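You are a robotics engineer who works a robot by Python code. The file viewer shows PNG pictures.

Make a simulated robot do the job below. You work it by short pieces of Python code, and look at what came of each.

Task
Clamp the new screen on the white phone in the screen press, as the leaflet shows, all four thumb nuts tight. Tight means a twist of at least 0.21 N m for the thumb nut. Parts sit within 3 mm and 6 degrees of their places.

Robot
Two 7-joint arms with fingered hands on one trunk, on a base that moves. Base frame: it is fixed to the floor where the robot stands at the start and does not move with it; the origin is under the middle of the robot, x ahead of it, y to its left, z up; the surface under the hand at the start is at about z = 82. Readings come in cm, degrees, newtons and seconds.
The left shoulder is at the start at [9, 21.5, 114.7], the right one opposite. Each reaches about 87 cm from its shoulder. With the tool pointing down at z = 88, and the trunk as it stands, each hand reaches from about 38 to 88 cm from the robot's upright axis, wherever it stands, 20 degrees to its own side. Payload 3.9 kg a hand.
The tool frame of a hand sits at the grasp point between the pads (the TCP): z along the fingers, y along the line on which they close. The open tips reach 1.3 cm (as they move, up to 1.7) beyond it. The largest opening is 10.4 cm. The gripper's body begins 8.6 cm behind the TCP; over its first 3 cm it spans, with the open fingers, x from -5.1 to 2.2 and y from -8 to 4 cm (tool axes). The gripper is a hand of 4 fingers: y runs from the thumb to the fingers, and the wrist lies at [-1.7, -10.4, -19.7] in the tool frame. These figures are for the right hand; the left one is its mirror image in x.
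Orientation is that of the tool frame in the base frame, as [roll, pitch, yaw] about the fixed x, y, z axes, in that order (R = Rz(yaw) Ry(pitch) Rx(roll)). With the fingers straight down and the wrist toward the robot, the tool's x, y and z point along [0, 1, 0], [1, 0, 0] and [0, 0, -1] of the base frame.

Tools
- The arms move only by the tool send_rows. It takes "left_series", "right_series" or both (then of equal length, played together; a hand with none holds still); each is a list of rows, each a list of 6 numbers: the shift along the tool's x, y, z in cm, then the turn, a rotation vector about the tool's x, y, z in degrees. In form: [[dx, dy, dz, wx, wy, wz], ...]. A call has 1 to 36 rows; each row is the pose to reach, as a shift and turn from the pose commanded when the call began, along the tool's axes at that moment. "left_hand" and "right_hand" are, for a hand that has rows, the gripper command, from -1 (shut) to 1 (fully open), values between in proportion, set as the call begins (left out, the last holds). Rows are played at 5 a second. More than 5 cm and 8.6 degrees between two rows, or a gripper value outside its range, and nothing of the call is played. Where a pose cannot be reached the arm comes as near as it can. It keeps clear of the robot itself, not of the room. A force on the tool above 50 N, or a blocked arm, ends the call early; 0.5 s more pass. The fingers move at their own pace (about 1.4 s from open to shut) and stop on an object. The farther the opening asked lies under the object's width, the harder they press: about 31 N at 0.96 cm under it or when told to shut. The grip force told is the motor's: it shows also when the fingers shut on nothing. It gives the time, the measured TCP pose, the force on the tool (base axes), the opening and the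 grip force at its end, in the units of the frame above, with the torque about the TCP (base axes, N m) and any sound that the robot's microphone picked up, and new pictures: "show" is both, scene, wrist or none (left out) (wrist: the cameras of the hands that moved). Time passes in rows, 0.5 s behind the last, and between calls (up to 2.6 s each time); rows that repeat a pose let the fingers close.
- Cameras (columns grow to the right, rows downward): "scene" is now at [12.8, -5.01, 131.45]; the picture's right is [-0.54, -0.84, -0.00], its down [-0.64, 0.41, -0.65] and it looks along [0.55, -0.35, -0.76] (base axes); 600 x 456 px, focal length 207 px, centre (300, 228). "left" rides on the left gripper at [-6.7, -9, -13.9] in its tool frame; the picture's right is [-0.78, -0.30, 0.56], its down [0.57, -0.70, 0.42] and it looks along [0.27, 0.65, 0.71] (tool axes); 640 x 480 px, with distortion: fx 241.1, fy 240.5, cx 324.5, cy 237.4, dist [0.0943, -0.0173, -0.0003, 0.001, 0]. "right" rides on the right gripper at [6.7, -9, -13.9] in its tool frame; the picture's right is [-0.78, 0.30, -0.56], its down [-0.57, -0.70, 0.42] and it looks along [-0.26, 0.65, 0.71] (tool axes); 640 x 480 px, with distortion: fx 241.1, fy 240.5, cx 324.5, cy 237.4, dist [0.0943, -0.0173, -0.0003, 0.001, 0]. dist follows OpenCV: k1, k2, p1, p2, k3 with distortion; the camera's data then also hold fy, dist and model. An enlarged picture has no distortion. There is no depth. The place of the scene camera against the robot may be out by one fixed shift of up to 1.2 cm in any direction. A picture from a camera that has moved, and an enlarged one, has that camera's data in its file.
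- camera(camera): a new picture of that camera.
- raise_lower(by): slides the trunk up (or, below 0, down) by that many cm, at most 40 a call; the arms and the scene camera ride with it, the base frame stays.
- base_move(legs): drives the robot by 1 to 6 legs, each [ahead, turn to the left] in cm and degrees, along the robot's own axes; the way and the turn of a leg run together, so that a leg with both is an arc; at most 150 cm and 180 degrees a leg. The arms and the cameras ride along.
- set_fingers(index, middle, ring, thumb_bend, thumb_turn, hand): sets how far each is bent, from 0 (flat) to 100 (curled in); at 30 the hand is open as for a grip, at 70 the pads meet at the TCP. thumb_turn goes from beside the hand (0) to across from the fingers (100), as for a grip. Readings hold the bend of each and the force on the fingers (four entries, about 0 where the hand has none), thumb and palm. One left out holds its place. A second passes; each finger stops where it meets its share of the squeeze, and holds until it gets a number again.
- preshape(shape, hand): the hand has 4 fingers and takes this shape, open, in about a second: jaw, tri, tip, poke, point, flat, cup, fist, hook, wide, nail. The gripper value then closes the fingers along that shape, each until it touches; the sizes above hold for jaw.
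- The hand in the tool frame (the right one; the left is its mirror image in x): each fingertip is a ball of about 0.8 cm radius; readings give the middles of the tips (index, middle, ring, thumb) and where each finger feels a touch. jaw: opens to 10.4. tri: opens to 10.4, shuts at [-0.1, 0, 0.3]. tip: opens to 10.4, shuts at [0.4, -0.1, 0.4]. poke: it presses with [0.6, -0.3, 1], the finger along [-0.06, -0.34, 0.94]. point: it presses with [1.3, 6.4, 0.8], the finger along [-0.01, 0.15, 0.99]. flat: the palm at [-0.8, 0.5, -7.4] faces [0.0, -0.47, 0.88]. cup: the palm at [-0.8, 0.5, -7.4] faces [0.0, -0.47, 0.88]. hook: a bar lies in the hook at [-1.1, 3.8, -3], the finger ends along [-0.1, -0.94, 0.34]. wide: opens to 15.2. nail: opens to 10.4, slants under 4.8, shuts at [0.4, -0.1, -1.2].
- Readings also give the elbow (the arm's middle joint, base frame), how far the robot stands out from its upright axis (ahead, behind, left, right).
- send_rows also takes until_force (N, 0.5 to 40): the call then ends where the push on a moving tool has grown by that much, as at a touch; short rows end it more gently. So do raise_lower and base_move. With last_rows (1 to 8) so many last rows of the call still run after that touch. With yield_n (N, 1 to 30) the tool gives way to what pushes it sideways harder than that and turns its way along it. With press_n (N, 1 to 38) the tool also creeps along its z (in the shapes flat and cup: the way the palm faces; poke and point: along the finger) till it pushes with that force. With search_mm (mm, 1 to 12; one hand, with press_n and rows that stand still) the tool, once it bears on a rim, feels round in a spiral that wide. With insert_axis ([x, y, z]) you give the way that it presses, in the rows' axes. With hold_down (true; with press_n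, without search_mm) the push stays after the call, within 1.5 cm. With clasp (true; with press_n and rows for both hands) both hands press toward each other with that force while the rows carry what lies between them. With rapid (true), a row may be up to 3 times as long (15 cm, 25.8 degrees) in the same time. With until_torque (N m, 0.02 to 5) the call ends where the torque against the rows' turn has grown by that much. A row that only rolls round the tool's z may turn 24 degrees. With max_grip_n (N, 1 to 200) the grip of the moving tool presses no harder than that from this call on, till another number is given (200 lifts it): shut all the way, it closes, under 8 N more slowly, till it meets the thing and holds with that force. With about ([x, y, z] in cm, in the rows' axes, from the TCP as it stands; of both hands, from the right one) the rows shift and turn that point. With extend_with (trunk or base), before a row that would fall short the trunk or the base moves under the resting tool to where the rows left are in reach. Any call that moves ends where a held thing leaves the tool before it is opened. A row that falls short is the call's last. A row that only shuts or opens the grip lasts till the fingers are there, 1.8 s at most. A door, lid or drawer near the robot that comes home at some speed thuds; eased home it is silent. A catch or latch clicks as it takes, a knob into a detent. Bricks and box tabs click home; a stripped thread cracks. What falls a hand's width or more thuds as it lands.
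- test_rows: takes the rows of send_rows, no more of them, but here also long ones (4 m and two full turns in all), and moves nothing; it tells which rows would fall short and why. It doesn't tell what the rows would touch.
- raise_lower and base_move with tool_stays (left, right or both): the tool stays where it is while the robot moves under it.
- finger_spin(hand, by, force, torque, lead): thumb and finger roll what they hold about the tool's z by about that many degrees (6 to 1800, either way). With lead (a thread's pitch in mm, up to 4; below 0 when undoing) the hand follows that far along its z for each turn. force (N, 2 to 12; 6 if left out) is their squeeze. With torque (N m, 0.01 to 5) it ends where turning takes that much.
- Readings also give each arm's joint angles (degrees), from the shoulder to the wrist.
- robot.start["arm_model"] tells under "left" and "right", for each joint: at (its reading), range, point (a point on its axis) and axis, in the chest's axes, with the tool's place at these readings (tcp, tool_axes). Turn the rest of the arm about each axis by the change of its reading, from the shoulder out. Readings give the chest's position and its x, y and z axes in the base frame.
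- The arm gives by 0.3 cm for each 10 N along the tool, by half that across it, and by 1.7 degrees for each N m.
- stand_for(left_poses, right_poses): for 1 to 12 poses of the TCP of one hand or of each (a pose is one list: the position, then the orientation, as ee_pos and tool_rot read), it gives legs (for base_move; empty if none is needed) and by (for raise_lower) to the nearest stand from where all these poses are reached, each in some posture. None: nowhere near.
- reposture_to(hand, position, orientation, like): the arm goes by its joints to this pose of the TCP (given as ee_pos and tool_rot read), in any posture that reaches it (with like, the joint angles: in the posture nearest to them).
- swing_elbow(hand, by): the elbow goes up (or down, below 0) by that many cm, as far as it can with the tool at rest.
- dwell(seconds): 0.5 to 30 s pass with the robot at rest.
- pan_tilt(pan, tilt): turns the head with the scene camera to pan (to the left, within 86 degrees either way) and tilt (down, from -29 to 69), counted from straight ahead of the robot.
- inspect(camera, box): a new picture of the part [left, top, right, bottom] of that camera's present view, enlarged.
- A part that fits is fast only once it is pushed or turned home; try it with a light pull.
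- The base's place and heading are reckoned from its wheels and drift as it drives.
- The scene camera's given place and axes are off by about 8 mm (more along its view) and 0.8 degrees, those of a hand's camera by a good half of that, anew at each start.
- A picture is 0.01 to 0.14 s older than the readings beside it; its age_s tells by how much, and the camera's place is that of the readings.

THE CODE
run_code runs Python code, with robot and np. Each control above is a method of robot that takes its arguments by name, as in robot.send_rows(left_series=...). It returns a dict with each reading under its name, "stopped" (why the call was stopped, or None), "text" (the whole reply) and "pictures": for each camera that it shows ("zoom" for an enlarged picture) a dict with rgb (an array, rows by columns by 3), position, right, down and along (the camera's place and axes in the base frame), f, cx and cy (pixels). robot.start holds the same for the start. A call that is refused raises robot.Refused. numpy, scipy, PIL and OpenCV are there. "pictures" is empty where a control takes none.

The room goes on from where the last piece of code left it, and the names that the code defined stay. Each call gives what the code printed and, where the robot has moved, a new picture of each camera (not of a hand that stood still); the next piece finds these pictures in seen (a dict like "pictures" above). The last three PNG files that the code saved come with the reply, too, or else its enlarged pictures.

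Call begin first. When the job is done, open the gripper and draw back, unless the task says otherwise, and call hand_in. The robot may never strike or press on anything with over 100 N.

Request:
begin()

```text
The code runs in /workdir/runs/start0.
clock: 0.0
left_ee_pos: [60.35, -5.17, 115.96]
left_tool_rot: [-180.0, 0.0, 90.0]
left_ft_force: [-0.1, 0.8, 0.3]
left_torque: [-0.02, 0.0, -0.03]
left_opening: 10.36
left_gripper_force: 0.0
left_shape: jaw
left_bend: [30.0, 30.0, 30.0, 30.0, 98.0]
left_finger forces: [0.0, 0.0, 0.0, 0.1, 0.0, 0.1]
left_fingertips: [[-1.22, 5.86, 0.4], [1.14, 6.1, 0.37], [3.45, 6.01, -0.02], [0.03, -5.93, 0.14]]
left_joint angles: [106.3, 37.0, -62.8, 69.4, -106.4, 90.3, -126.3]
left_elbow: [35.65, 25.68, 125.95]
right_ee_pos: [37.9, -47.39, 108.86]
right_tool_rot: [-180.0, 0.0, 90.0]
right_ft_force: [1.0, -0.9, 0.3]
right_torque: [0.05, 0.0, 0.03]
right_opening: 10.37
right_gripper_force: 0.1
right_shape: jaw
right_bend: [30.0, 30.0, 30.0, 30.0, 98.0]
right_finger forces: [0.1, 0.1, 0.0, 0.1, 0.0, 0.0]
right_fingertips: [[1.29, 5.83, 0.28], [-1.11, 5.96, 0.4], [-3.56, 5.94, -0.05], [0.02, -5.95, 0.04]]
right_joint angles: [-19.9, 67.4, 59.7, 129.7, 85.5, -97.8, 16.4]
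right_elbow: [2.21, -49.7, 104.27]
trunk travel left (down, up): [-57.5, 36.5]
robot x, y, heading: [-0.39, -0.25, 0.3]
stands out: [68.1, 23.5, 33.1, 56.2]
chest position: [-0.01, 0.06, 112.12]
chest axes: [[1.0, 0.0, -0.0002], [0.0, 1.0, 0.0002], [0.0002, -0.0002, 1.0]]
head pan, tilt: [-32.7, 49.2]
at 0 s; pictures: scene, right, left
```

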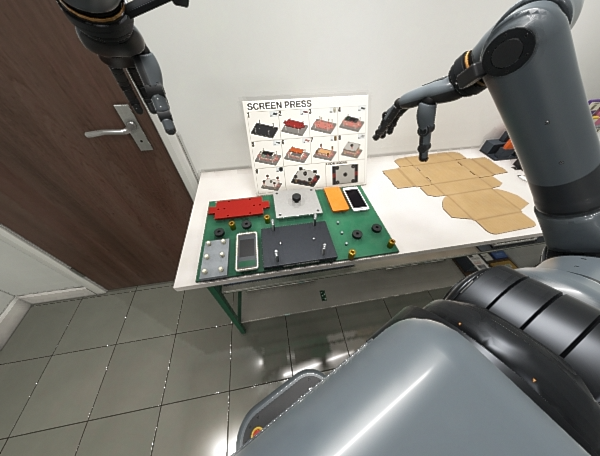

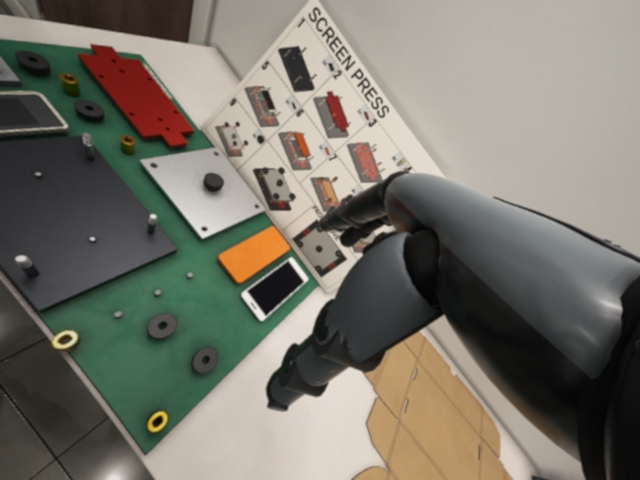

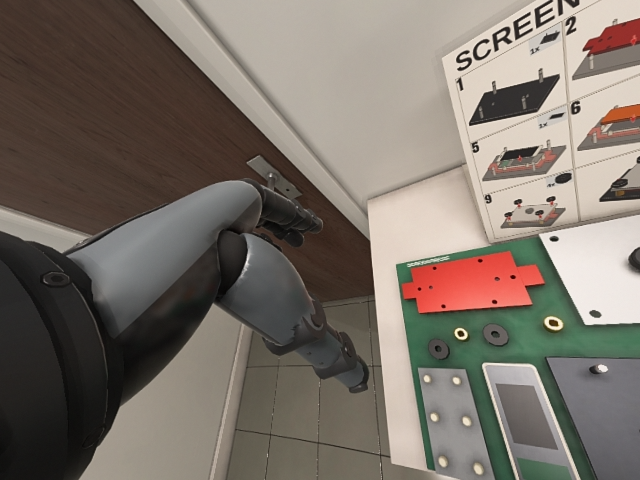

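```python
from PIL import Image
import cv2
def save(p,name):
    Image.fromarray(p['rgb']).save(name)
r=robot.inspect(camera='scene',box=[235,90,375,196]); save(r['pictures']['zoom'],'a.png'); print(r['text'])
r=robot.inspect(camera='scene',box=[190,180,300,290]); save(r['pictures']['zoom'],'b.png')
r=robot.inspect(camera='scene',box=[290,175,410,275]); save(r['pictures']['zoom'],'c.png')
print(robot.start.keys())
print({k:v for k,v in robot.start['pictures']['scene'].items() if k!='rgb'})
print(robot.start['arm_model'])
```

```text
4.29 times; it has an f, cx and cy of its own
dict_keys(['stopped', 'text', 'clock', 'left_ee_pos', 'left_tool_rot', 'left_ft_force', 'left_torque', 'left_opening', 'left_gripper_force', 'left_shape', 'left_bend', 'left_finger forces', 'left_fingertips', 'left_joint angles', 'left_elbow', 'right_ee_pos', 'right_tool_rot', 'right_ft_force', 'right_torque', 'right_opening', 'right_gripper_force', 'right_shape', 'right_bend', 'right_finger forces', 'right_fingertips', 'right_joint angles', 'right_elbow', 'trunk travel left (down, up)', 'robot x, y, heading', 'stands out', 'chest position', 'chest axes', 'head pan, tilt', 'pictures', 'arm_model'])
{'position': array([ 12.8 ,  -5.01, 131.45]), 'right': array([-5.396e-01, -8.419e-01, -1.000e-04]), 'down': array([-0.6373,  0.4085, -0.6534]), 'along': array([ 0.5501, -0.3525, -0.757 ]), 'f': 206.8, 'cx': 300.0, 'cy': 228.0, 'age_s': 0.048}
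{'left': {'at': [106.28, 36.99, -62.79, 69.38, -106.42, 90.33, -126.27], 'range': [[-66.0, 170.0], [-23.0, 147.0], [-147.0, 147.0], [2.0, 144.0], [-164.0, 164.0], [-115.0, 115.0], [-172.0, 172.0]], 'point': [[6.98, 15.37, 0.01], [8.95, 21.55, 2.52], [16.79, 23.68, 5.57], [35.55, 25.81, 13.46], [43.01, 18.7, 18.11], [49.91, -3.63, 23.48], [53.22, -3.63, 19.09]], 'axis': [[0.0, -0.9554, -0.2954], [-0.2805, -0.2835, 0.917], [-0.9031, -0.2457, -0.3522], [0.3982, -0.1716, -0.9011], [-0.4688, 0.8063, -0.3607], [0.6438, 0.5915, 0.4855], [-0.602, 0.0, 0.7985]], 'slides': [False, False, False, False, False, False, False], 'tcp': [60.36, -5.31, 3.83], 'tool_axes': [[0.0001, 1.0, 0.0001], [1.0, -0.0001, 0.0003], [0.0003, 0.0001, -1.0]]}, 'right': {'at': [-19.94, 67.41, 59.73, 129.72, 85.49, -97.76, 16.38], 'range': [[-66.0, 170.0], [-23.0, 147.0], [-147.0, 147.0], [2.0, 144.0], [-164.0, 164.0], [-115.0, 115.0], [-172.0, 172.0]], 'point': [[6.98, -15.34, 0.01], [6.28, -22.25, 0.13], [4.39, -30.16, -2.89], [2.06, -49.8, -8.14], [10.29, -49.59, -0.39], [27.38, -49.02, 16.41], [30.69, -49.02, 12.02]], 'axis': [[0.0, -0.9553, 0.2957], [-0.9401, 0.1008, 0.3256], [-0.2182, -0.912, -0.3474], [-0.6799, -0.1134, 0.7245], [0.6779, 0.2794, 0.68], [0.2251, -0.9594, 0.1698], [0.6019, -0.0001, -0.7986]], 'slides': [False, False, False, False, False, False, False], 'tcp': [37.83, -47.34, -3.24], 'tool_axes': [[0.0, 1.0, -0.0001], [1.0, 0.0, 0.0001], [0.0001, -0.0001, -1.0]]}}
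at 0 s; pictures: a.png, b.png, c.png
```

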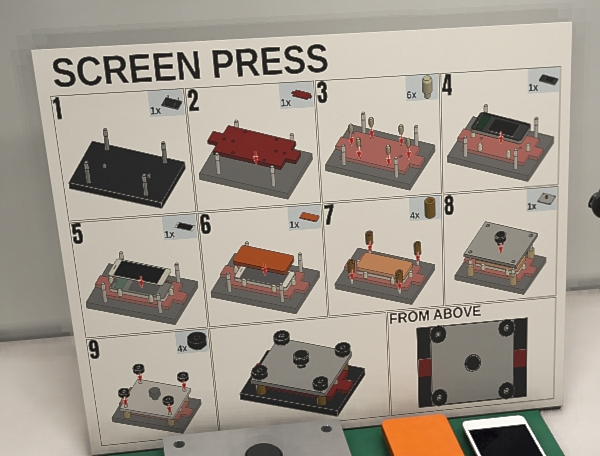

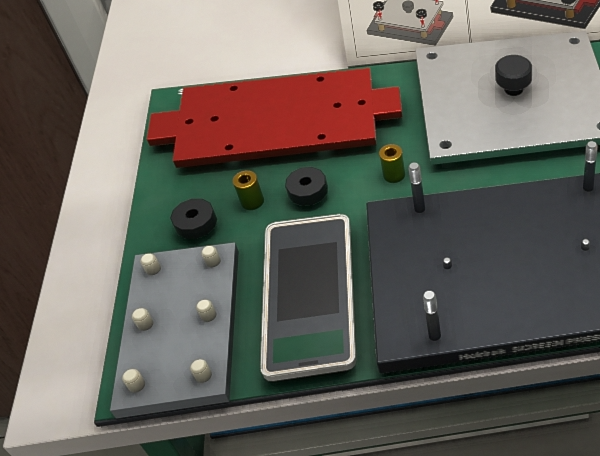

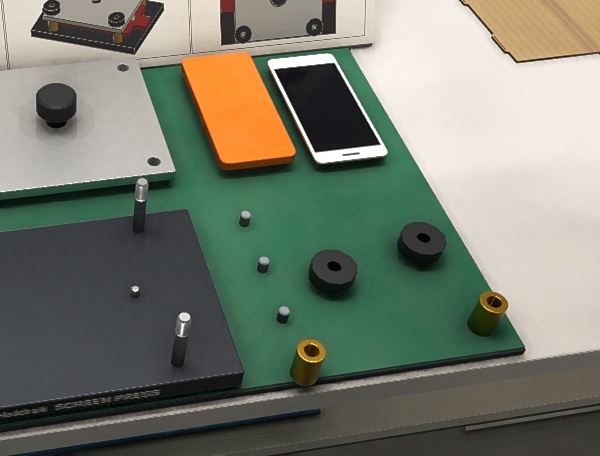

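```python
r=robot.inspect(camera='scene',box=[243,104,313,157]); save(r['pictures']['zoom'],'a.png'); print(r['text'])
r=robot.inspect(camera='scene',box=[303,100,373,153]); save(r['pictures']['zoom'],'b.png')
r=robot.inspect(camera='scene',box=[248,138,323,195]); save(r['pictures']['zoom'],'c.png')
```

```text
8.57 times; it has an f, cx and cy of its own
at 0 s; pictures: a.png, b.png, c.png
```

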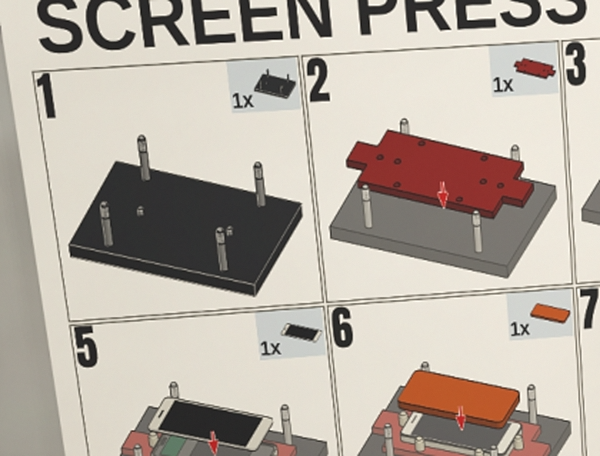

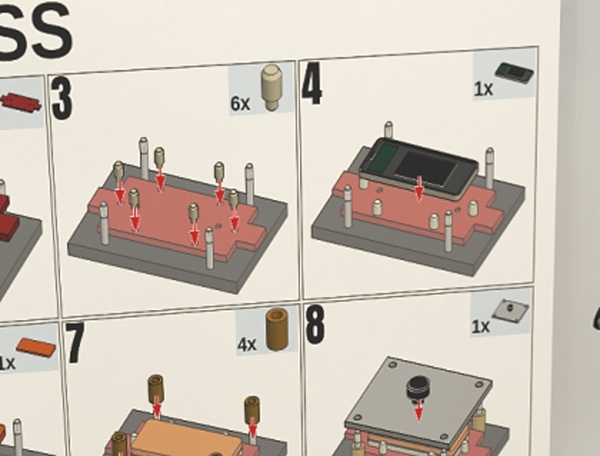

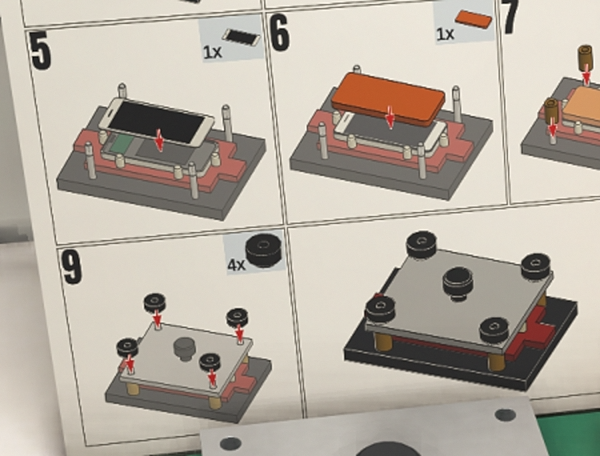

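```python
r=robot.inspect(camera='scene',box=[303,133,373,190]); save(r['pictures']['zoom'],'a.png'); print(r['text'])
r=robot.inspect(camera='left',box=[390,230,640,480]); save(r['pictures']['zoom'],'b.png')
r=robot.inspect(camera='right',box=[0,120,320,440]); save(r['pictures']['zoom'],'c.png')
```

```text
8.00 times; it has an f, cx and cy of its own
at 0 s; pictures: a.png, b.png, c.png
```

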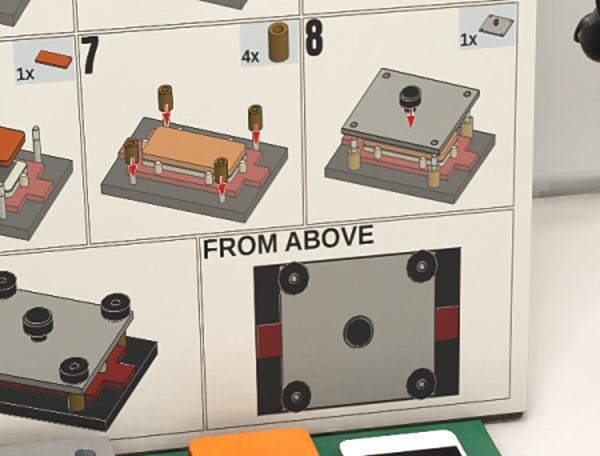

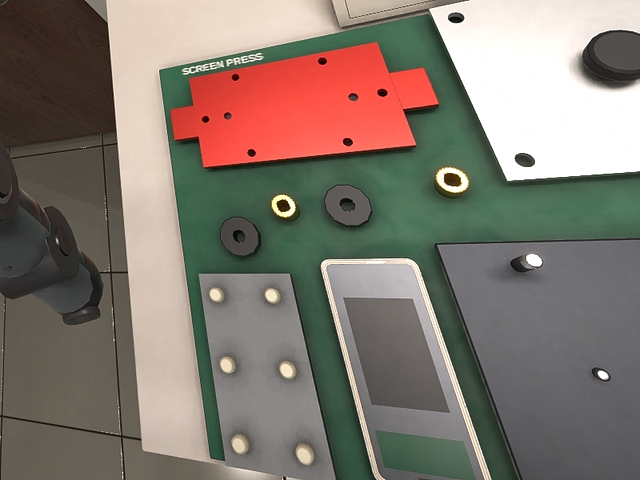

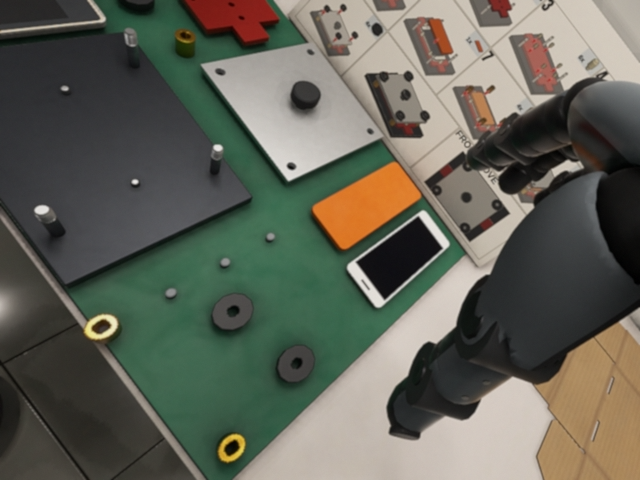

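```python
from scipy.spatial.transform import Rotation as Rot
np.set_printoptions(precision=2,suppress=True,linewidth=160)
def ray(p,u,v):
    if 'dist' in p and p['dist'] is not None:
        K=np.array([[p['f'],0,p['cx']],[0,p.get('fy',p['f']),p['cy']],[0,0,1.]])
        x,y=cv2.undistortPoints(np.array([[[u,v]]],float),K,np.array(p['dist'],float))[0,0]
    else:
        x,y=(u-p['cx'])/p['f'],(v-p['cy'])/p.get('fy',p['f'])
    d=np.array(p['along'])+x*np.array(p['right'])+y*np.array(p['down'])
    return np.array(p['position'],float),d/np.linalg.norm(d)
def onz(p,u,v,z):
    o,d=ray(p,u,v); return o+d*(z-o[2])/d[2]
S=robot.start['pictures']['scene']
for n,(u,v) in dict(matFL=(196,282),matFR=(399,251),matBL=(210,202),matBR=(361,186),tabFL=(174,288),tabFR=(540,236),tabBL=(201,172),base=(299,244),red=(239,207),top=(296,204),phone=(247,251),pegs=(214,259),pad=(336,199),scr=(355,199)).items():
    print(n,onz(S,u,v,82.5))
print({k:v for k,v in robot.start['pictures']['left'].items() if k!='rgb'})
print({k:v for k,v in robot.start['pictures']['right'].items() if k!='rgb'})
r=robot.inspect(camera='scene',box=[150,230,450,456]); save(r['pictures']['zoom'],'a.png'); print(r['text'])
print({k:v for k,v in r['pictures']['zoom'].items() if k!='rgb'})
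import time
```

```text
matFL [47.37  4.36 82.5 ]
matFR [ 25.83 -46.9   82.5 ]
matBL [75.55 -7.73 82.5 ]
matBR [ 53.6  -58.62  82.5 ]
tabFL [48.69  9.42 82.5 ]
tabFR [  6.49 -87.2   82.5 ]
tabBL [ 95.59 -10.08  82.5 ]
base [ 43.31 -24.21  82.5 ]
red [ 67.66 -15.33  82.5 ]
top [ 58.4  -32.58  82.5 ]
phone [ 49.23 -10.4   82.5 ]
pegs [51.68 -1.64 82.5 ]
pad [ 52.93 -45.94  82.5 ]
scr [ 49.29 -51.63  82.5 ]
{'position': array([ 51.46, -12.02, 129.95]), 'right': array([-0.3 , -0.78, -0.56]), 'down': array([-0.7 ,  0.57, -0.42]), 'along': array([ 0.65,  0.27, -0.71]), 'f': 241.1, 'cx': 324.5, 'cy': 237.4, 'fy': 240.5, 'dist': array([ 0.09, -0.02, -0.  ,  0.  ,  0.  ]), 'model': 'radial', 'age_s': 0.044}
{'position': array([ 28.89, -40.52, 123.01]), 'right': array([ 0.3 , -0.77,  0.56]), 'down': array([-0.7 , -0.57, -0.42]), 'along': array([ 0.65, -0.27, -0.71]), 'f': 241.1, 'cx': 324.5, 'cy': 237.4, 'fy': 240.5, 'dist': array([ 0.09, -0.02, -0.  ,  0.  ,  0.  ]), 'model': 'radial', 'age_s': 0.043}
2.00 times; it has an f, cx and cy of its own
{'position': array([ 12.8 ,  -5.01, 131.45]), 'right': array([-0.54, -0.84, -0.  ]), 'down': array([-0.64,  0.41, -0.65]), 'along': array([ 0.55, -0.35, -0.76]), 'f': 413.5, 'cx': 300.0, 'cy': 0.0, 'age_s': 0.048}
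at 0 s; pictures: a.png
```

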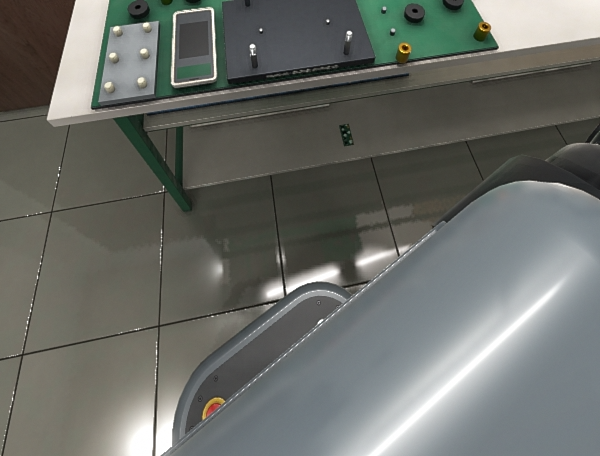

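```python
r=robot.base_move(legs=[[0,-23]]); print(r['text'])
r=robot.pan_tilt(pan=-4,tilt=48); print(r['text'])
```

```text
clock: 2.0
left_ee_pos: [53.69, -28.3, 115.98]
left_tool_rot: [-179.9, -0.1, 67.3]
left_ft_force: [0.3, 0.6, 0.4]
left_torque: [0.03, -0.03, 0.01]
left_opening: 10.36
left_gripper_force: 0.1
left_shape: jaw
left_bend: [30.0, 30.0, 30.0, 30.0, 98.0]
left_finger forces: [0.1, 0.0, 0.1, 0.1, 0.1, 0.0]
left_fingertips: [[-1.22, 5.86, 0.4], [1.14, 6.1, 0.37], [3.45, 6.01, -0.02], [0.03, -5.93, 0.14]]
left_joint angles: [106.3, 37.0, -62.8, 69.4, -106.4, 90.3, -126.2]
left_elbow: [42.46, 10.19, 125.75]
right_ee_pos: [16.63, -58.31, 108.92]
right_tool_rot: [180.0, -0.1, 67.3]
right_ft_force: [1.1, -1.4, -0.4]
right_torque: [-0.02, -0.03, -0.02]
right_opening: 10.41
right_gripper_force: 0.1
right_shape: jaw
right_bend: [30.0, 30.0, 30.0, 30.0, 98.0]
right_finger forces: [0.0, 0.1, 0.0, 0.0, 0.0, 0.0]
right_fingertips: [[1.29, 5.83, 0.28], [-1.11, 5.96, 0.4], [-3.45, 5.98, 0.0], [0.02, -5.95, 0.04]]
right_joint angles: [-19.9, 67.4, 59.7, 129.7, 85.5, -97.8, 16.3]
right_elbow: [-17.41, -46.64, 104.11]
trunk travel left (down, up): [-57.5, 36.5]
robot x, y, heading: [0.31, -0.07, -22.6]
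stands out: [68.1, 24.3, 33.0, 56.3]
chest position: [-0.06, 0.01, 112.12]
chest axes: [[0.9229, -0.3849, 0.0001], [0.3849, 0.9229, 0.0007], [-0.0003, -0.0006, 1.0]]
head pan, tilt: [-32.7, 49.2]
clock: 3.3
left_ee_pos: [53.72, -28.28, 115.98]
left_tool_rot: [-179.9, 0.0, 67.3]
left_ft_force: [0.4, 0.1, 0.4]
left_torque: [-0.02, -0.03, 0.01]
left_opening: 10.36
left_gripper_force: 0.1
left_shape: jaw
left_bend: [30.0, 30.0, 30.0, 30.0, 98.0]
left_finger forces: [0.0, 0.0, 0.0, 0.0, 0.0, 0.0]
left_fingertips: [[-1.22, 5.86, 0.4], [1.14, 6.1, 0.37], [3.45, 6.01, -0.02], [0.03, -5.93, 0.14]]
left_joint angles: [106.3, 37.0, -62.8, 69.4, -106.4, 90.3, -126.2]
left_elbow: [42.46, 10.19, 125.75]
right_ee_pos: [16.64, -58.28, 108.94]
right_tool_rot: [180.0, 0.0, 67.2]
right_ft_force: [0.2, -0.3, 0.4]
right_torque: [0.03, -0.03, 0.01]
right_opening: 10.41
right_gripper_force: 0.2
right_shape: jaw
right_bend: [30.0, 30.0, 30.0, 30.0, 98.0]
right_finger forces: [0.2, 0.1, 0.0, 0.0, 0.0, 0.1]
right_fingertips: [[1.29, 5.83, 0.28], [-1.11, 5.96, 0.4], [-3.45, 5.98, 0.0], [0.02, -5.95, 0.04]]
right_joint angles: [-19.9, 67.4, 59.7, 129.7, 85.5, -97.8, 16.3]
right_elbow: [-17.41, -46.64, 104.11]
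trunk travel left (down, up): [-57.5, 36.5]
robot x, y, heading: [0.31, -0.07, -22.7]
stands out: [68.1, 24.3, 33.1, 56.2]
chest position: [-0.02, 0.06, 112.12]
chest axes: [[0.9227, -0.3854, -0.0002], [0.3854, 0.9227, 0.0001], [0.0001, -0.0002, 1.0]]
head pan, tilt: [-4.2, 48.1]
at 3 s; pictures: scene, right, left
```

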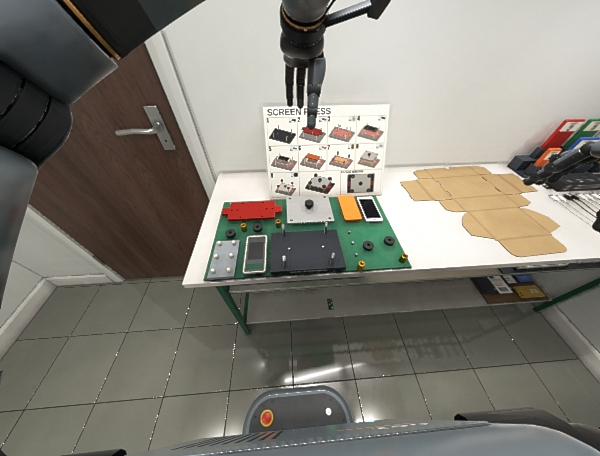

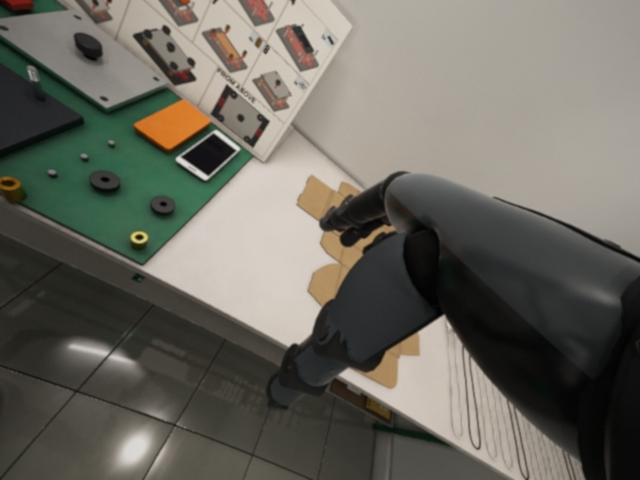

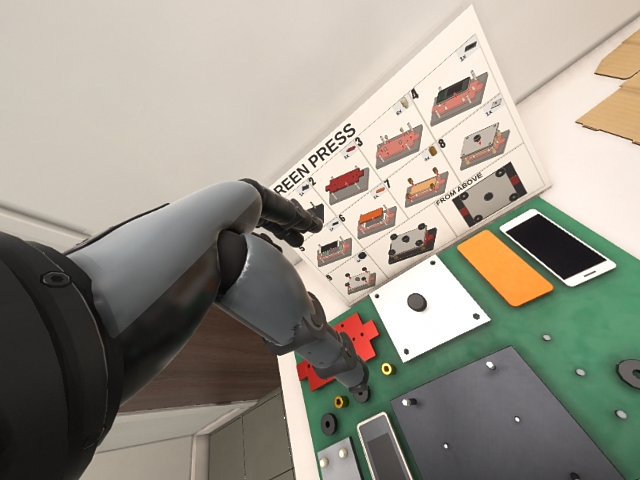

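```python
r=robot.inspect(camera='left',box=[305,185,405,285]); save(r['pictures']['zoom'],'a.png'); print(r['text'])
r=robot.inspect(camera='left',box=[365,50,505,180]); save(r['pictures']['zoom'],'b.png')
r=robot.inspect(camera='left',box=[450,190,630,325]); save(r['pictures']['zoom'],'c.png')
print({k:v for k,v in r['pictures']['zoom'].items() if k!='rgb'})
print(repr(r['pictures']['zoom']['right'].tolist()), r.keys())
```

```text
4.81 times; it has an f, cx and cy of its own
{'position': array([ 42.71, -30.92, 130.03]), 'right': array([-0.57, -0.6 , -0.56]), 'down': array([-0.43,  0.8 , -0.42]), 'along': array([ 0.7 , -0.  , -0.71]), 'f': 881.6, 'cx': -410.3, 'cy': 169.1, 'age_s': 0.05}
[-0.572, -0.6009, -0.5584] dict_keys(['stopped', 'text', '3.66 times; it has an f, cx and cy of its own', 'pictures'])
at 3 s; pictures: a.png, b.png, c.png
```

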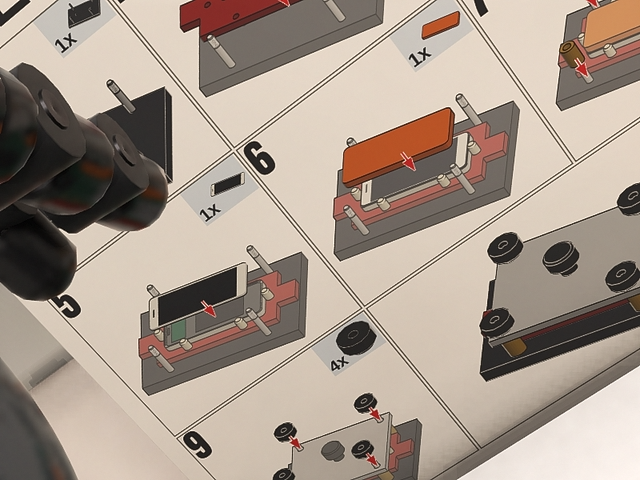

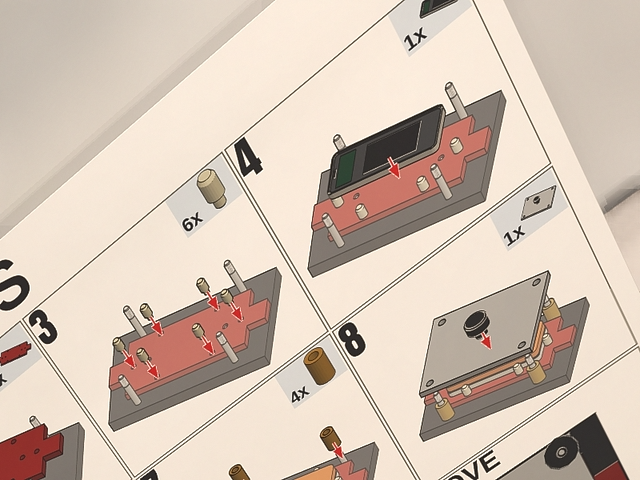

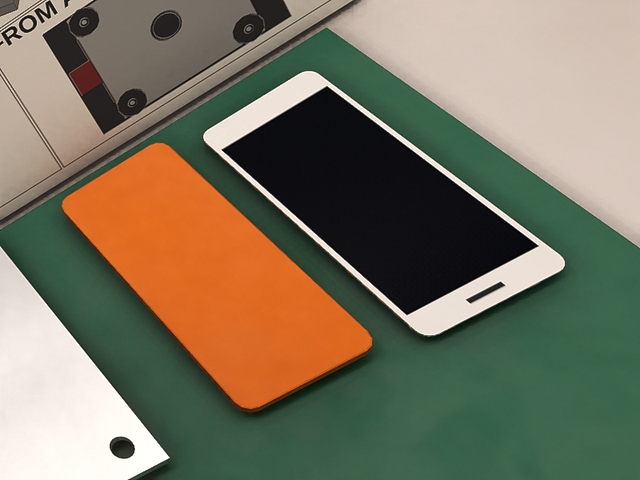

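```python
import pickle, os, json
from scipy.optimize import least_squares
TH=np.radians(-22.7)
RW=Rot.from_euler('z',TH).as_matrix()   # work -> base
def b2w(p): return RW.T@np.array(p,float)
def w2b(p): return RW@np.array(p,float)
R0=np.array([[0,1,0],[1,0,0],[0,0,-1.]])  # columns: tool axes in work frame
def Rd(yaw=0,tx=0,ty=0):
    # tool down, turned by yaw about the vertical; then tilted about tool x, y
    return Rot.from_euler('z',yaw,degrees=True).as_matrix()@R0@Rot.from_rotvec([tx,ty,0],degrees=True).as_matrix()
ST={}
def upd(r):
    for k,v in r.items():
        if k not in('pictures','text'): ST[k]=v
    return r
def pose(h,r=None):
    r=r or ST
    return b2w(r[h+'_ee_pos']), RW.T@Rot.from_euler('xyz',r[h+'_tool_rot'],degrees=True).as_matrix()
def ang(R):
    y=R[:,1]; yaw=np.degrees(np.arctan2(y[1],y[0]))
    best=least_squares(lambda q:Rot.from_matrix(Rd(*q).T@R).as_rotvec(),[yaw,0,0]).x
    return best
def rep(h,r=None,full=False):
    p,R=pose(h)
    s=f"{h}: p={p} ang={ang(R)} F={b2w(ST[h+'_ft_force'])} T={b2w(ST[h+'_torque'])} open={ST[h+'_opening']} grip={ST[h+'_gripper_force']}"
    if full: s+=f"\n   q={ST[h+'_joint angles']} elbow={b2w(ST[h+'_elbow'])} chestz={ST['chest position'][2]}\n   ff={ST[h+'_finger forces']} bend={ST[h+'_bend']} tips={ST[h+'_fingertips']}"
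    if r is not None:
        if r.get('stopped'): s+=f"\n   STOPPED: {r['stopped']}"
        ex=[l for l in r['text'].split('\n') if not(l.startswith(('left_','right_','clock','trunk travel','robot x','stands out','chest ','head pan')))]
        if ex: s+="\n   "+" | ".join(ex)
    print(s)
def mkrows(h,wps,step=3.0,astep=6.0,hold=0):
    p0,Rr=pose(h); rows=[]; pa,Ra=p0,Rr
    for pb,Rb in wps:
        pb=np.array(pb,float); Rb=Ra if Rb is None else Rb
        rv=Rot.from_matrix(Ra.T@Rb).as_rotvec()
        n=int(max(1,np.ceil(np.linalg.norm(pb-pa)/step),np.ceil(np.degrees(np.linalg.norm(rv))/astep)))
        for i in range(1,n+1):
            p=pa+(pb-pa)*i/n; R=Ra@Rot.from_rotvec(rv*i/n).as_matrix()
            rows.append(list(Rr.T@(p-p0))+list(Rot.from_matrix(Rr.T@R).as_rotvec(degrees=True)))
        pa,Ra=pb,Rb
    rows+= [rows[-1]]*hold
    return [[float(x) for x in r] for r in rows]
def send(h,rows,grip=None,**kw):
    a={h+'_series':rows}
    if grip is not None: a[h+'_hand']=float(grip)
    return upd(robot.send_rows(**a,**kw))
def go(h,p,R=None,step=3.0,astep=6.0,hold=1,grip=None,quiet=False,**kw):
    for it in range(6):
        rows=mkrows(h,[(p,R)],step,astep,hold)
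        last=len(rows)<=36
        r=send(h,rows[:36] if last else rows[:30],grip,**kw)
        if last or r['stopped']: break
    if not quiet or r['stopped']: rep(h,r)
    return r
def test(h,wps):
    r=robot.test_rows(**{h+'_series':mkrows(h,wps,step=400,astep=170)}); return r['text']
upd(robot.dwell(seconds=0.5))
rep('left',full=True);rep('right',full=True)
# arm model
AM=robot.start['arm_model']
def fk(h,q,allp=False):
    m=AM[h]; R=np.eye(3); t=np.zeros(3); pts=[]
    for i in range(7):
        pts.append(R@np.array(m['point'][i])+t)
        a=np.array(m['axis'][i]); a=a/np.linalg.norm(a); c=np.array(m['point'][i])
        Ri=Rot.from_rotvec(a*np.radians(q[i]-m['at'][i])).as_matrix()
        t=R@(c-Ri@c)+t; R=R@Ri
    p=R@np.array(m['tcp'])+t; Rt=R@np.array(m['tool_axes']).T
    return (p,Rt,np.array(pts)) if allp else (p,Rt)
def ik(h,p,R,chestz=None,n=12,q0=None,seed=0):
    cz=chestz or ST['chest position'][2]
    pc=np.array(p,float)-np.array([0,0,cz]); rg=np.array(AM[h]['range']); out=[]
    rs=np.random.RandomState(seed); mid=rg.mean(1); half=(rg[:,1]-rg[:,0])/2
    for k in range(n):
        q=np.clip(q0,rg[:,0]+1,rg[:,1]-1) if (q0 is not None and k==0) else rs.uniform(rg[:,0]+5,rg[:,1]-5)
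        def f(q):
            a,b=fk(h,q); return np.r_[a-pc,Rot.from_matrix(b.T@R).as_rotvec()*30,0.05*((q-mid)/half)**3]
        s=least_squares(f,q,bounds=(rg[:,0],rg[:,1]),max_nfev=60)
        if np.linalg.norm(s.fun[:6])<0.05:
            mg=np.min(np.minimum(s.x-rg[:,0],rg[:,1]-s.x)); el=fk(h,s.x,True)[2][3]+[0,0,cz]
            if not any(np.abs(s.x-o[1]).max()<15 for o in out): out.append((mg,s.x,el))
    return sorted(out,key=lambda o:-o[0])
print(fk('left',ST['left_joint angles']))
for h,p,y in [('left',(49,-5,88),0),('left',(49,10,86),90),('left',(65,-28,86),90),('left',(66,12,86),0),('left',(45,-30,86),0),('right',(49,10,86),90),('right',(65,-28,86),90),('right',(49,-5,88),0)]:
    print(h,p,y)
    for o in ik(h,p,Rd(y),n=8): print('   ',round(o[0]),o[1].round(),o[2].round())
```

```text
left: p=[ 60.47  -5.36 115.98] ang=[-0.  0.  0.] F=[-0.86 -0.79 -0.8 ] T=[-0.04  0.03 -0.04] open=10.36 grip=0.1
   q=[106.3, 37.0, -62.8, 69.4, -106.4, 90.3, -126.2] elbow=[ 35.24  25.79 125.75] chestz=112.12
   ff=[0.1, 0.0, 0.1, 0.0, 0.0, 0.1] bend=[30.0, 30.0, 30.0, 30.0, 98.0] tips=[[-1.22, 5.86, 0.4], [1.14, 6.1, 0.37], [3.45, 6.01, -0.02], [0.03, -5.93, 0.14]]
right: p=[ 37.83 -47.35 108.94] ang=[-0.1  0.   0. ] F=[ 0.35 -0.07 -0.1 ] T=[ 0.03 -0.01  0.01] open=10.41 grip=0.0
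   q=[-19.9, 67.4, 59.7, 129.7, 85.5, -97.8, 16.3] elbow=[  1.94 -49.75 104.11] chestz=112.12
   ff=[0.1, 0.1, 0.0, 0.1, 0.1, 0.0] bend=[30.0, 30.0, 30.0, 30.0, 98.0] tips=[[1.29, 5.83, 0.28], [-1.11, 5.96, 0.4], [-3.45, 5.98, 0.0], [0.02, -5.95, 0.04]]
(array([60.35, -5.33,  3.85]), array([[-0.,  1.,  0.],
       [ 1.,  0., -0.],
       [-0.,  0., -1.]]))
left (49, -5, 88) 0
    38 [  97.   40.  -90.  106. -119.   73.  -86.] [ 37.  29. 120.]
    23 [  69.   36.  -62.  108. -138.   92. -101.] [ 36.  31. 107.]
    19 [ 64.  35. -73. 121.  33. -96.  94.] [ 35.  31. 104.]
    9 [  26.   -0.  -46.  111.  -11. -106.   50.] [22. 19. 87.]
left (49, 10, 86) 90
    24 [ 109.   37. -114.   90.  -80.   91.  -25.] [ 36.  26. 124.]
left (65, -28, 86) 90
left (66, 12, 86) 0
    50 [  87.   56.  -91.   83. -112.   51. -122.] [ 33.  37. 117.]
    43 [  73.   55.  -71.   84. -121.   59. -127.] [ 33.  39. 112.]
    38 [ 47.  41. -48.  99.  32. -77.  56.] [30. 36. 99.]
    12 [ 34. -11.  -1.  89. -15. -85.  11.] [25. 15. 90.]
    3 [ 35. -19.  24.  96. 161.  83. 166.] [24. 12. 90.]
left (45, -30, 86) 0
    12 [ 110.  -11.  -93.   54. -105.   72.  -87.] [ 32.   4. 118.]
    10 [ 121.  -13. -106.   53.  -86.   63.  -86.] [ 29.   2. 121.]
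    8 [ 75. -15. -75.  71.  31. -94.  96.] [ 31.   7. 103.]
right (49, 10, 86) 90
    38 [ 64.  36. -64. 106.  82. -58. -14.] [ 35. -32. 105.]
    33 [ 76.  39. -79.  84. -71.  48. 139.] [ 36. -31. 110.]
    19 [ 34.   1. -30. 101.  47. -96. -32.] [ 26. -19.  90.]
    11 [ 131.   16. -136.   87. -144.  -30.  -92.] [ 32. -13. 131.]
right (65, -28, 86) 90
    35 [ 70.  54. -83.  38. -41.  80.  78.] [ 33. -38. 110.]
    23 [ 55.  46. -30.  60.  95. -92. -74.] [ 31. -38. 104.]
    10 [  86.    7.  102.   37.  -49. -105. -115.] [ 38. -20. 111.]
    9 [ 86.   4. 115.  59. 117. 106.  43.] [ 38. -19. 110.]
    0 [ 101.   40. -146.   42. -164.  -74. -107.] [ 36. -30. 120.]
right (49, -5, 88) 0
    26 [ 108.   57. -106.  118. -117.   60.  -85.] [ 32. -35. 126.]
    25 [  85.   60.  -82.  119. -124.   73.  -95.] [ 32. -39. 118.]
    12 [  14.   -0.  -34.  122.  -15. -103.   32.] [ 16. -20.  85.]
    11 [ 52.  53. -66. 133.  31. -90.  86.] [ 29. -40. 104.]
at 4 s; pictures: scene
```

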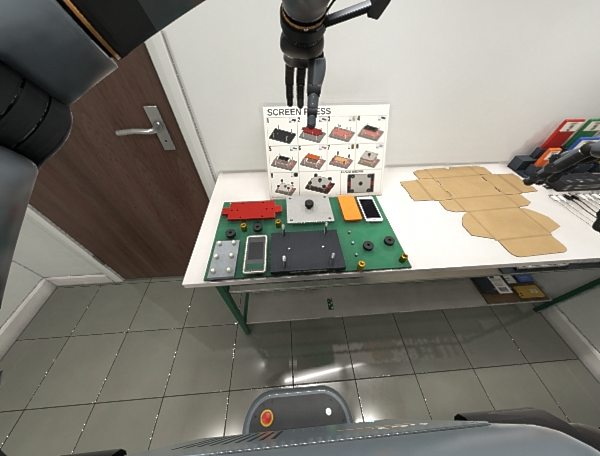

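```python
def cam(name,box=None):
    r=robot.inspect(camera=name,box=[float(b) for b in box]) if box is not None else robot.camera(camera=name)
    p=dict(r['pictures']['zoom' if box is not None else name]); p['name']=name
    p['o']=b2w(p['position']); M=RW.T@np.array([p['right'],p['down'],p['along']]).T
    u,s,vt=np.linalg.svd(M); p['M']=u@vt
    if name in('left','right'): p['tcp']=pose(name)
    return p
t=time.time()
go('left',(52,8,102),Rd(0)); rep('left',full=True); print(time.time()-t)
t=time.time(); p=cam('left'); print(time.time()-t)
t=time.time(); p=cam('left',[320,120,640,360]); print(time.time()-t); save(p,'a.png')
print({k:v for k,v in p.items() if k!='rgb'})
```

```text
left: p=[ 51.91   7.88 101.93] ang=[-0.  0.  0.] F=[ 0.73 -0.45  0.2 ] T=[-0.03 -0.01  0.01] open=10.36 grip=0.1
   left joints allow a turn about the tool's z of: [40.0, -320.0]
left: p=[ 51.91   7.88 101.93] ang=[-0.  0.  0.] F=[ 0.73 -0.45  0.2 ] T=[-0.03 -0.01  0.01] open=10.36 grip=0.1
   q=[86.0, 68.4, -63.4, 113.8, -108.5, 81.2, -114.0] elbow=[ 29.21  41.59 120.03] chestz=112.12
   ff=[0.0, 0.0, 0.0, 0.1, 0.0, 0.0] bend=[30.0, 30.0, 30.0, 30.0, 98.0] tips=[[-1.22, 5.86, 0.4], [1.14, 6.1, 0.37], [3.45, 6.01, -0.02], [0.03, -5.93, 0.14]]
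1.11863374710083
0.7831261157989502
0.597357988357544
{'position': array([ 40.2 , -15.42, 116.08]), 'right': array([-0.57, -0.6 , -0.56]), 'down': array([-0.43,  0.8 , -0.42]), 'along': array([ 0.7 , -0.  , -0.71]), 'f': 491.3, 'cx': 32.8, 'cy': 234.8, 'age_s': 0.037, 'name': 'left', 'o': array([ 43.04,   1.29, 116.08]), 'M': array([[-0.29, -0.7 ,  0.65],
       [-0.78,  0.57,  0.27],
       [-0.56, -0.42, -0.71]]), 'tcp': (array([ 51.91,   7.88, 101.93]), array([[-0.,  1., -0.],
       [ 1., -0.,  0.],
       [ 0., -0., -1.]]))}
at 6 s; pictures: scene, left, a.png
```

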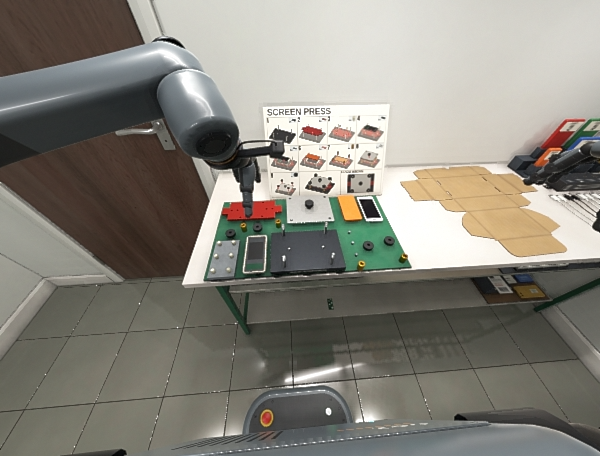

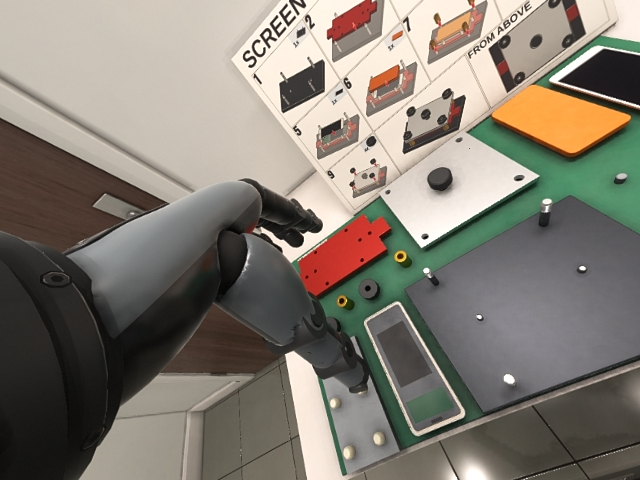

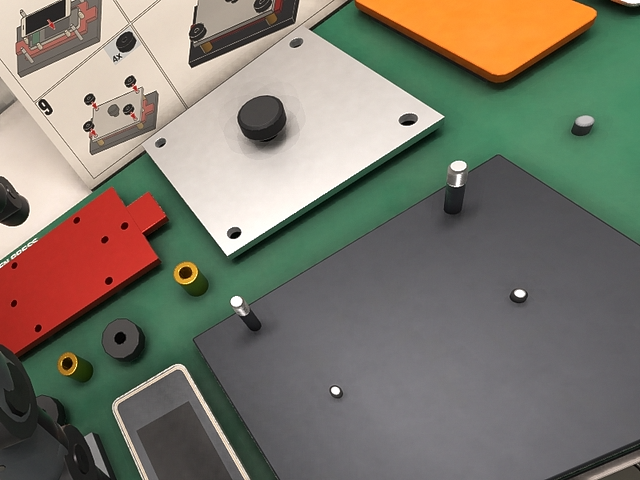

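```python
def tiles(name,nx=3,ny=2,box=(160,0,640,480)):
    out=[]
    xs=np.linspace(box[0],box[2],nx+1); ys=np.linspace(box[1],box[3],ny+1)
    for j in range(ny):
        for i in range(nx):
            out.append(cam(name,[xs[i],ys[j],xs[i+1],ys[j+1]]))
    return out
VL=[]
def viewL():
    upd(robot.dwell(seconds=0.5))
    VL.append(dict(full=cam('left'),tiles=tiles('left',2,3,(200,0,640,480))))
viewL()
for p,a in [((56,20,98),(0,0,0)),((58,22,99),(-25,-15,0)),((52,12,97),(-30,-10,0)),((56,2,98),(0,-20,0)),((58,4,99),(30,-10,0))]:
    go('left',p,Rd(*a)); viewL()
def mosaic(ps,name,cols=3,w=426):
    ims=[cv2.resize(p['rgb'] if isinstance(p,dict) else p,(w,int(w*.75)),interpolation=cv2.INTER_AREA) for p in ps]
    while len(ims)%cols: ims.append(np.zeros_like(ims[0]))
    Image.fromarray(np.vstack([np.hstack(ims[i:i+cols]) for i in range(0,len(ims),cols)])).save(name)
mosaic([v['full'] for v in VL],'a.png')
mosaic(VL[-1]['tiles'],'b.png',2)
print([(t['f'],t['cx'],t['cy'],t['rgb'].shape) for t in VL[-1]['tiles']])
```

```text
left: p=[56.06 20.26 98.03] ang=[-0.  0.  0.] F=[ 0.2  0.3 -0.3] T=[0.01 0.01 0.  ] open=10.36 grip=0.1
   left joints allow a turn about the tool's z of: [20.0, -330.0]
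left: p=[58.06 21.88 99.26] ang=[-24.93 -15.3    0.2 ] F=[-0.8  0.1  0.8] T=[-0.02  0.01  0.  ] open=10.36 grip=0.1
   left joints allow a turn about the tool's z of: [0.0, -350.0]
left: p=[51.84 12.21 96.77] ang=[-30.31 -10.3    0.1 ] F=[ 0.08 -0.18  0.1 ] T=[-0.01 -0.02 -0.02] open=10.36 grip=0.0
   left joints allow a turn about the tool's z of: [10.0, -340.0]
left: p=[55.89  1.79 98.01] ang=[  0.25 -19.9    0.31] F=[-0.29 -0.34 -0.9 ] T=[0.02 0.01 0.02] open=10.36 grip=0.1
   left joints allow a turn about the tool's z of: [50.0, -300.0]
left: p=[57.99  4.14 98.94] ang=[ 29.8 -10.    0. ] F=[-1.21  0.04 -0.2 ] T=[-0.01  0.02 -0.02] open=10.36 grip=0.1
   left joints allow a turn about the tool's z of: [70.0, -290.0]
[(720.1, 361.3, 682.9, (480, 640, 3)), (767.1, -274.8, 703.0, (480, 640, 3)), (714.5, 361.1, 232.3, (480, 640, 3)), (738.4, -261.3, 232.2, (480, 640, 3)), (720.6, 361.3, -203.6, (480, 640, 3)), (768.2, -275.5, -239.4, (480, 640, 3))]
at 17 s; pictures: scene, left, a.png, b.png
```

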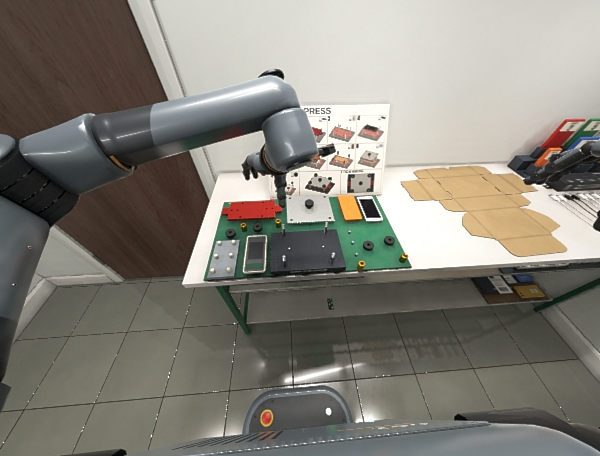

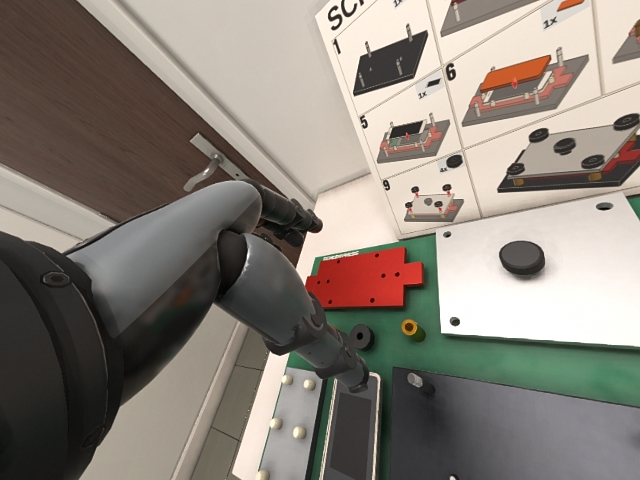

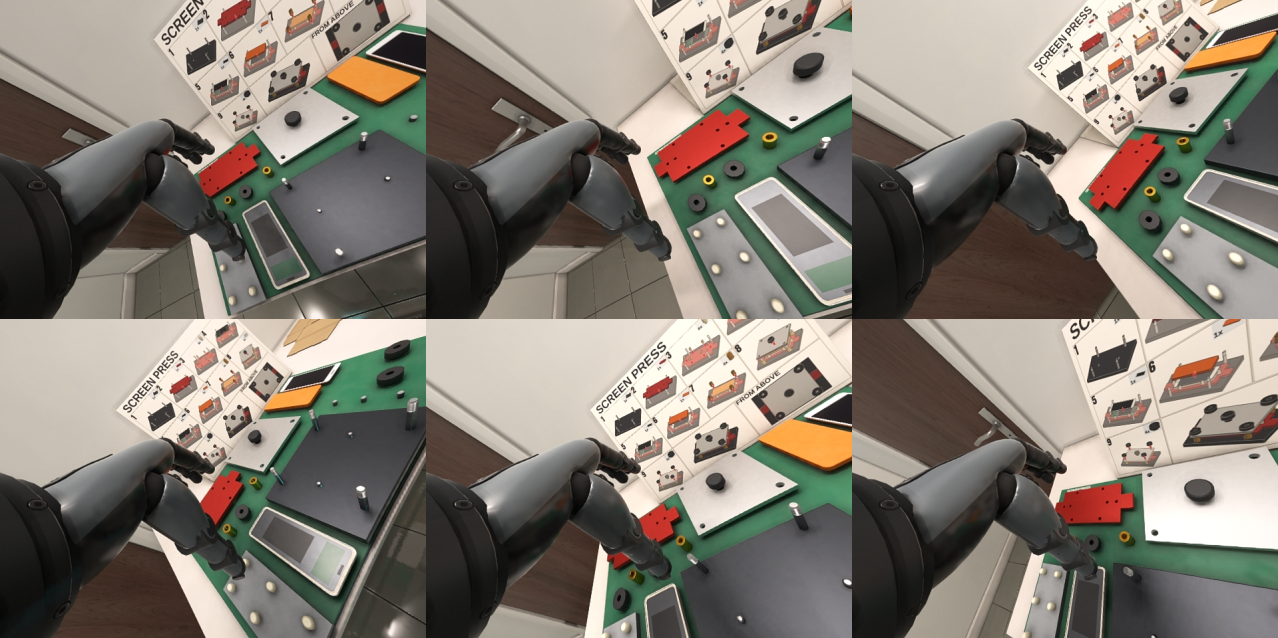

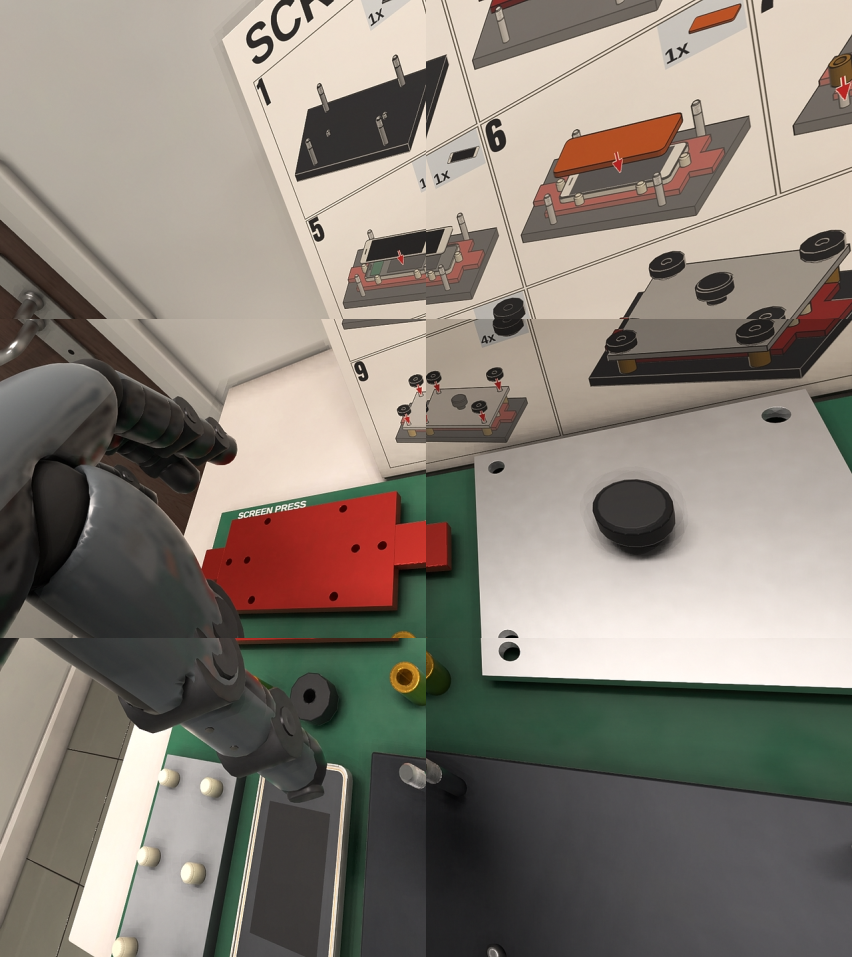

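```python
for p,a in [((52,6,98),(55,0,0)),((53,6,97),(20,20,0)),((52,-12,99),(0,15,0)),((50,-16,100),(-30,0,0)),((48,-4,98),(-45,-10,0)),((55,18,99),(10,25,0))]:
    tt=test('left',[(p,Rd(*a))]); print(tt)
    go('left',p,Rd(*a)); viewL()
rep('left',full=True)
mosaic([v['full'] for v in VL[6:]],'a.png')
```

```text
every row is in reach
left fingertips at the last pose, as now bent (base frame): [[56.0, -12.4, 97.8], [54.9, -10.4, 97.7], [53.6, -8.4, 98.1], [45.3, -17.8, 98.1]]
left: p=[52.12  5.95 98.11] ang=[55.2  0.1 -0.2] F=[-0.24 -0.21  0.1 ] T=[-0.01 -0.    0.  ] open=10.36 grip=0.1
   left joints allow a turn about the tool's z of: [100.0, -260.0]
every row is in reach
left fingertips at the last pose, as now bent (base frame): [[56.6, -16.3, 94.7], [56.8, -14.0, 94.6], [57.0, -11.6, 95.0], [45.5, -14.6, 99.0]]
left: p=[52.96  6.07 97.17] ang=[19.82 20.1   0.1 ] F=[ 0.65 -0.27  0.  ] T=[-0.01 -0.01  0.01] open=10.36 grip=0.0
   left joints allow a turn about the tool's z of: [60.0, -100.0]
every row is in reach
left fingertips at the last pose, as now bent (base frame): [[48.1, -34.4, 97.1], [49.0, -32.3, 97.0], [50.1, -30.2, 97.4], [38.0, -28.9, 100.4]]
left: p=[ 52.05 -12.06  98.88] ang=[-0.29 14.9   0.1 ] F=[0.02 0.22 0.6 ] T=[-0.02 -0.03 -0.02] open=10.36 grip=0.1
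   left joints allow a turn about the tool's z of: [50.0, -70.0]
every row is in reach
left fingertips at the last pose, as now bent (base frame): [[42.6, -39.4, 99.8], [44.5, -38.1, 99.7], [46.4, -36.6, 100.0], [36.3, -29.3, 99.9]]
left: p=[ 50.13 -15.9  100.08] ang=[-29.9   0.   -0.2] F=[-0.95 -0.07 -0.5 ] T=[-0.01  0.02  0.  ] open=10.36 grip=0.0
   left joints allow a turn about the tool's z of: [30.0, -100.0]
every row is in reach
left fingertips at the last pose, as now bent (base frame): [[43.8, -28.1, 98.7], [46.0, -27.3, 98.6], [48.2, -26.3, 99.0], [40.5, -16.8, 96.8]]
left: p=[48.04 -4.07 97.94] ang=[-44.79 -10.1   -0.1 ] F=[ 0.25 -0.33  0.3 ] T=[ 0.01 -0.02 -0.01] open=10.36 grip=0.1
   left joints allow a turn about the tool's z of: [10.0, -330.0]
every row is in reach
left fingertips at the last pose, as now bent (base frame): [[62.5, -6.8, 96.3], [63.0, -4.6, 96.2], [63.7, -2.3, 96.5], [52.3, -3.3, 101.5]]
left: p=[54.86 18.16 99.09] ang=[10.12 24.8   0.1 ] F=[-0.02  1.08 -0.6 ] T=[-0.02 -0.01  0.03] open=10.36 grip=0.0
   left joints allow a turn about the tool's z of: [30.0, -100.0]
left: p=[54.87 18.15 99.09] ang=[ 9.97 24.7   0.31] F=[-0.34  0.29 -0.3 ] T=[ 0.04 -0.02  0.  ] open=10.36 grip=0.2
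   q=[89.3, 72.0, -78.1, 90.6, -85.6, 82.8, -132.4] elbow=[ 28.23  42.55 120.95] chestz=112.18
   ff=[0.1, 0.0, 0.0, 0.0, 0.0, 0.0] bend=[30.0, 30.0, 30.0, 30.0, 98.0] tips=[[-1.22, 5.86, 0.4], [1.14, 6.1, 0.37], [3.45, 6.01, -0.02], [0.03, -5.93, 0.14]]
at 31 s; pictures: scene, left, a.png
```

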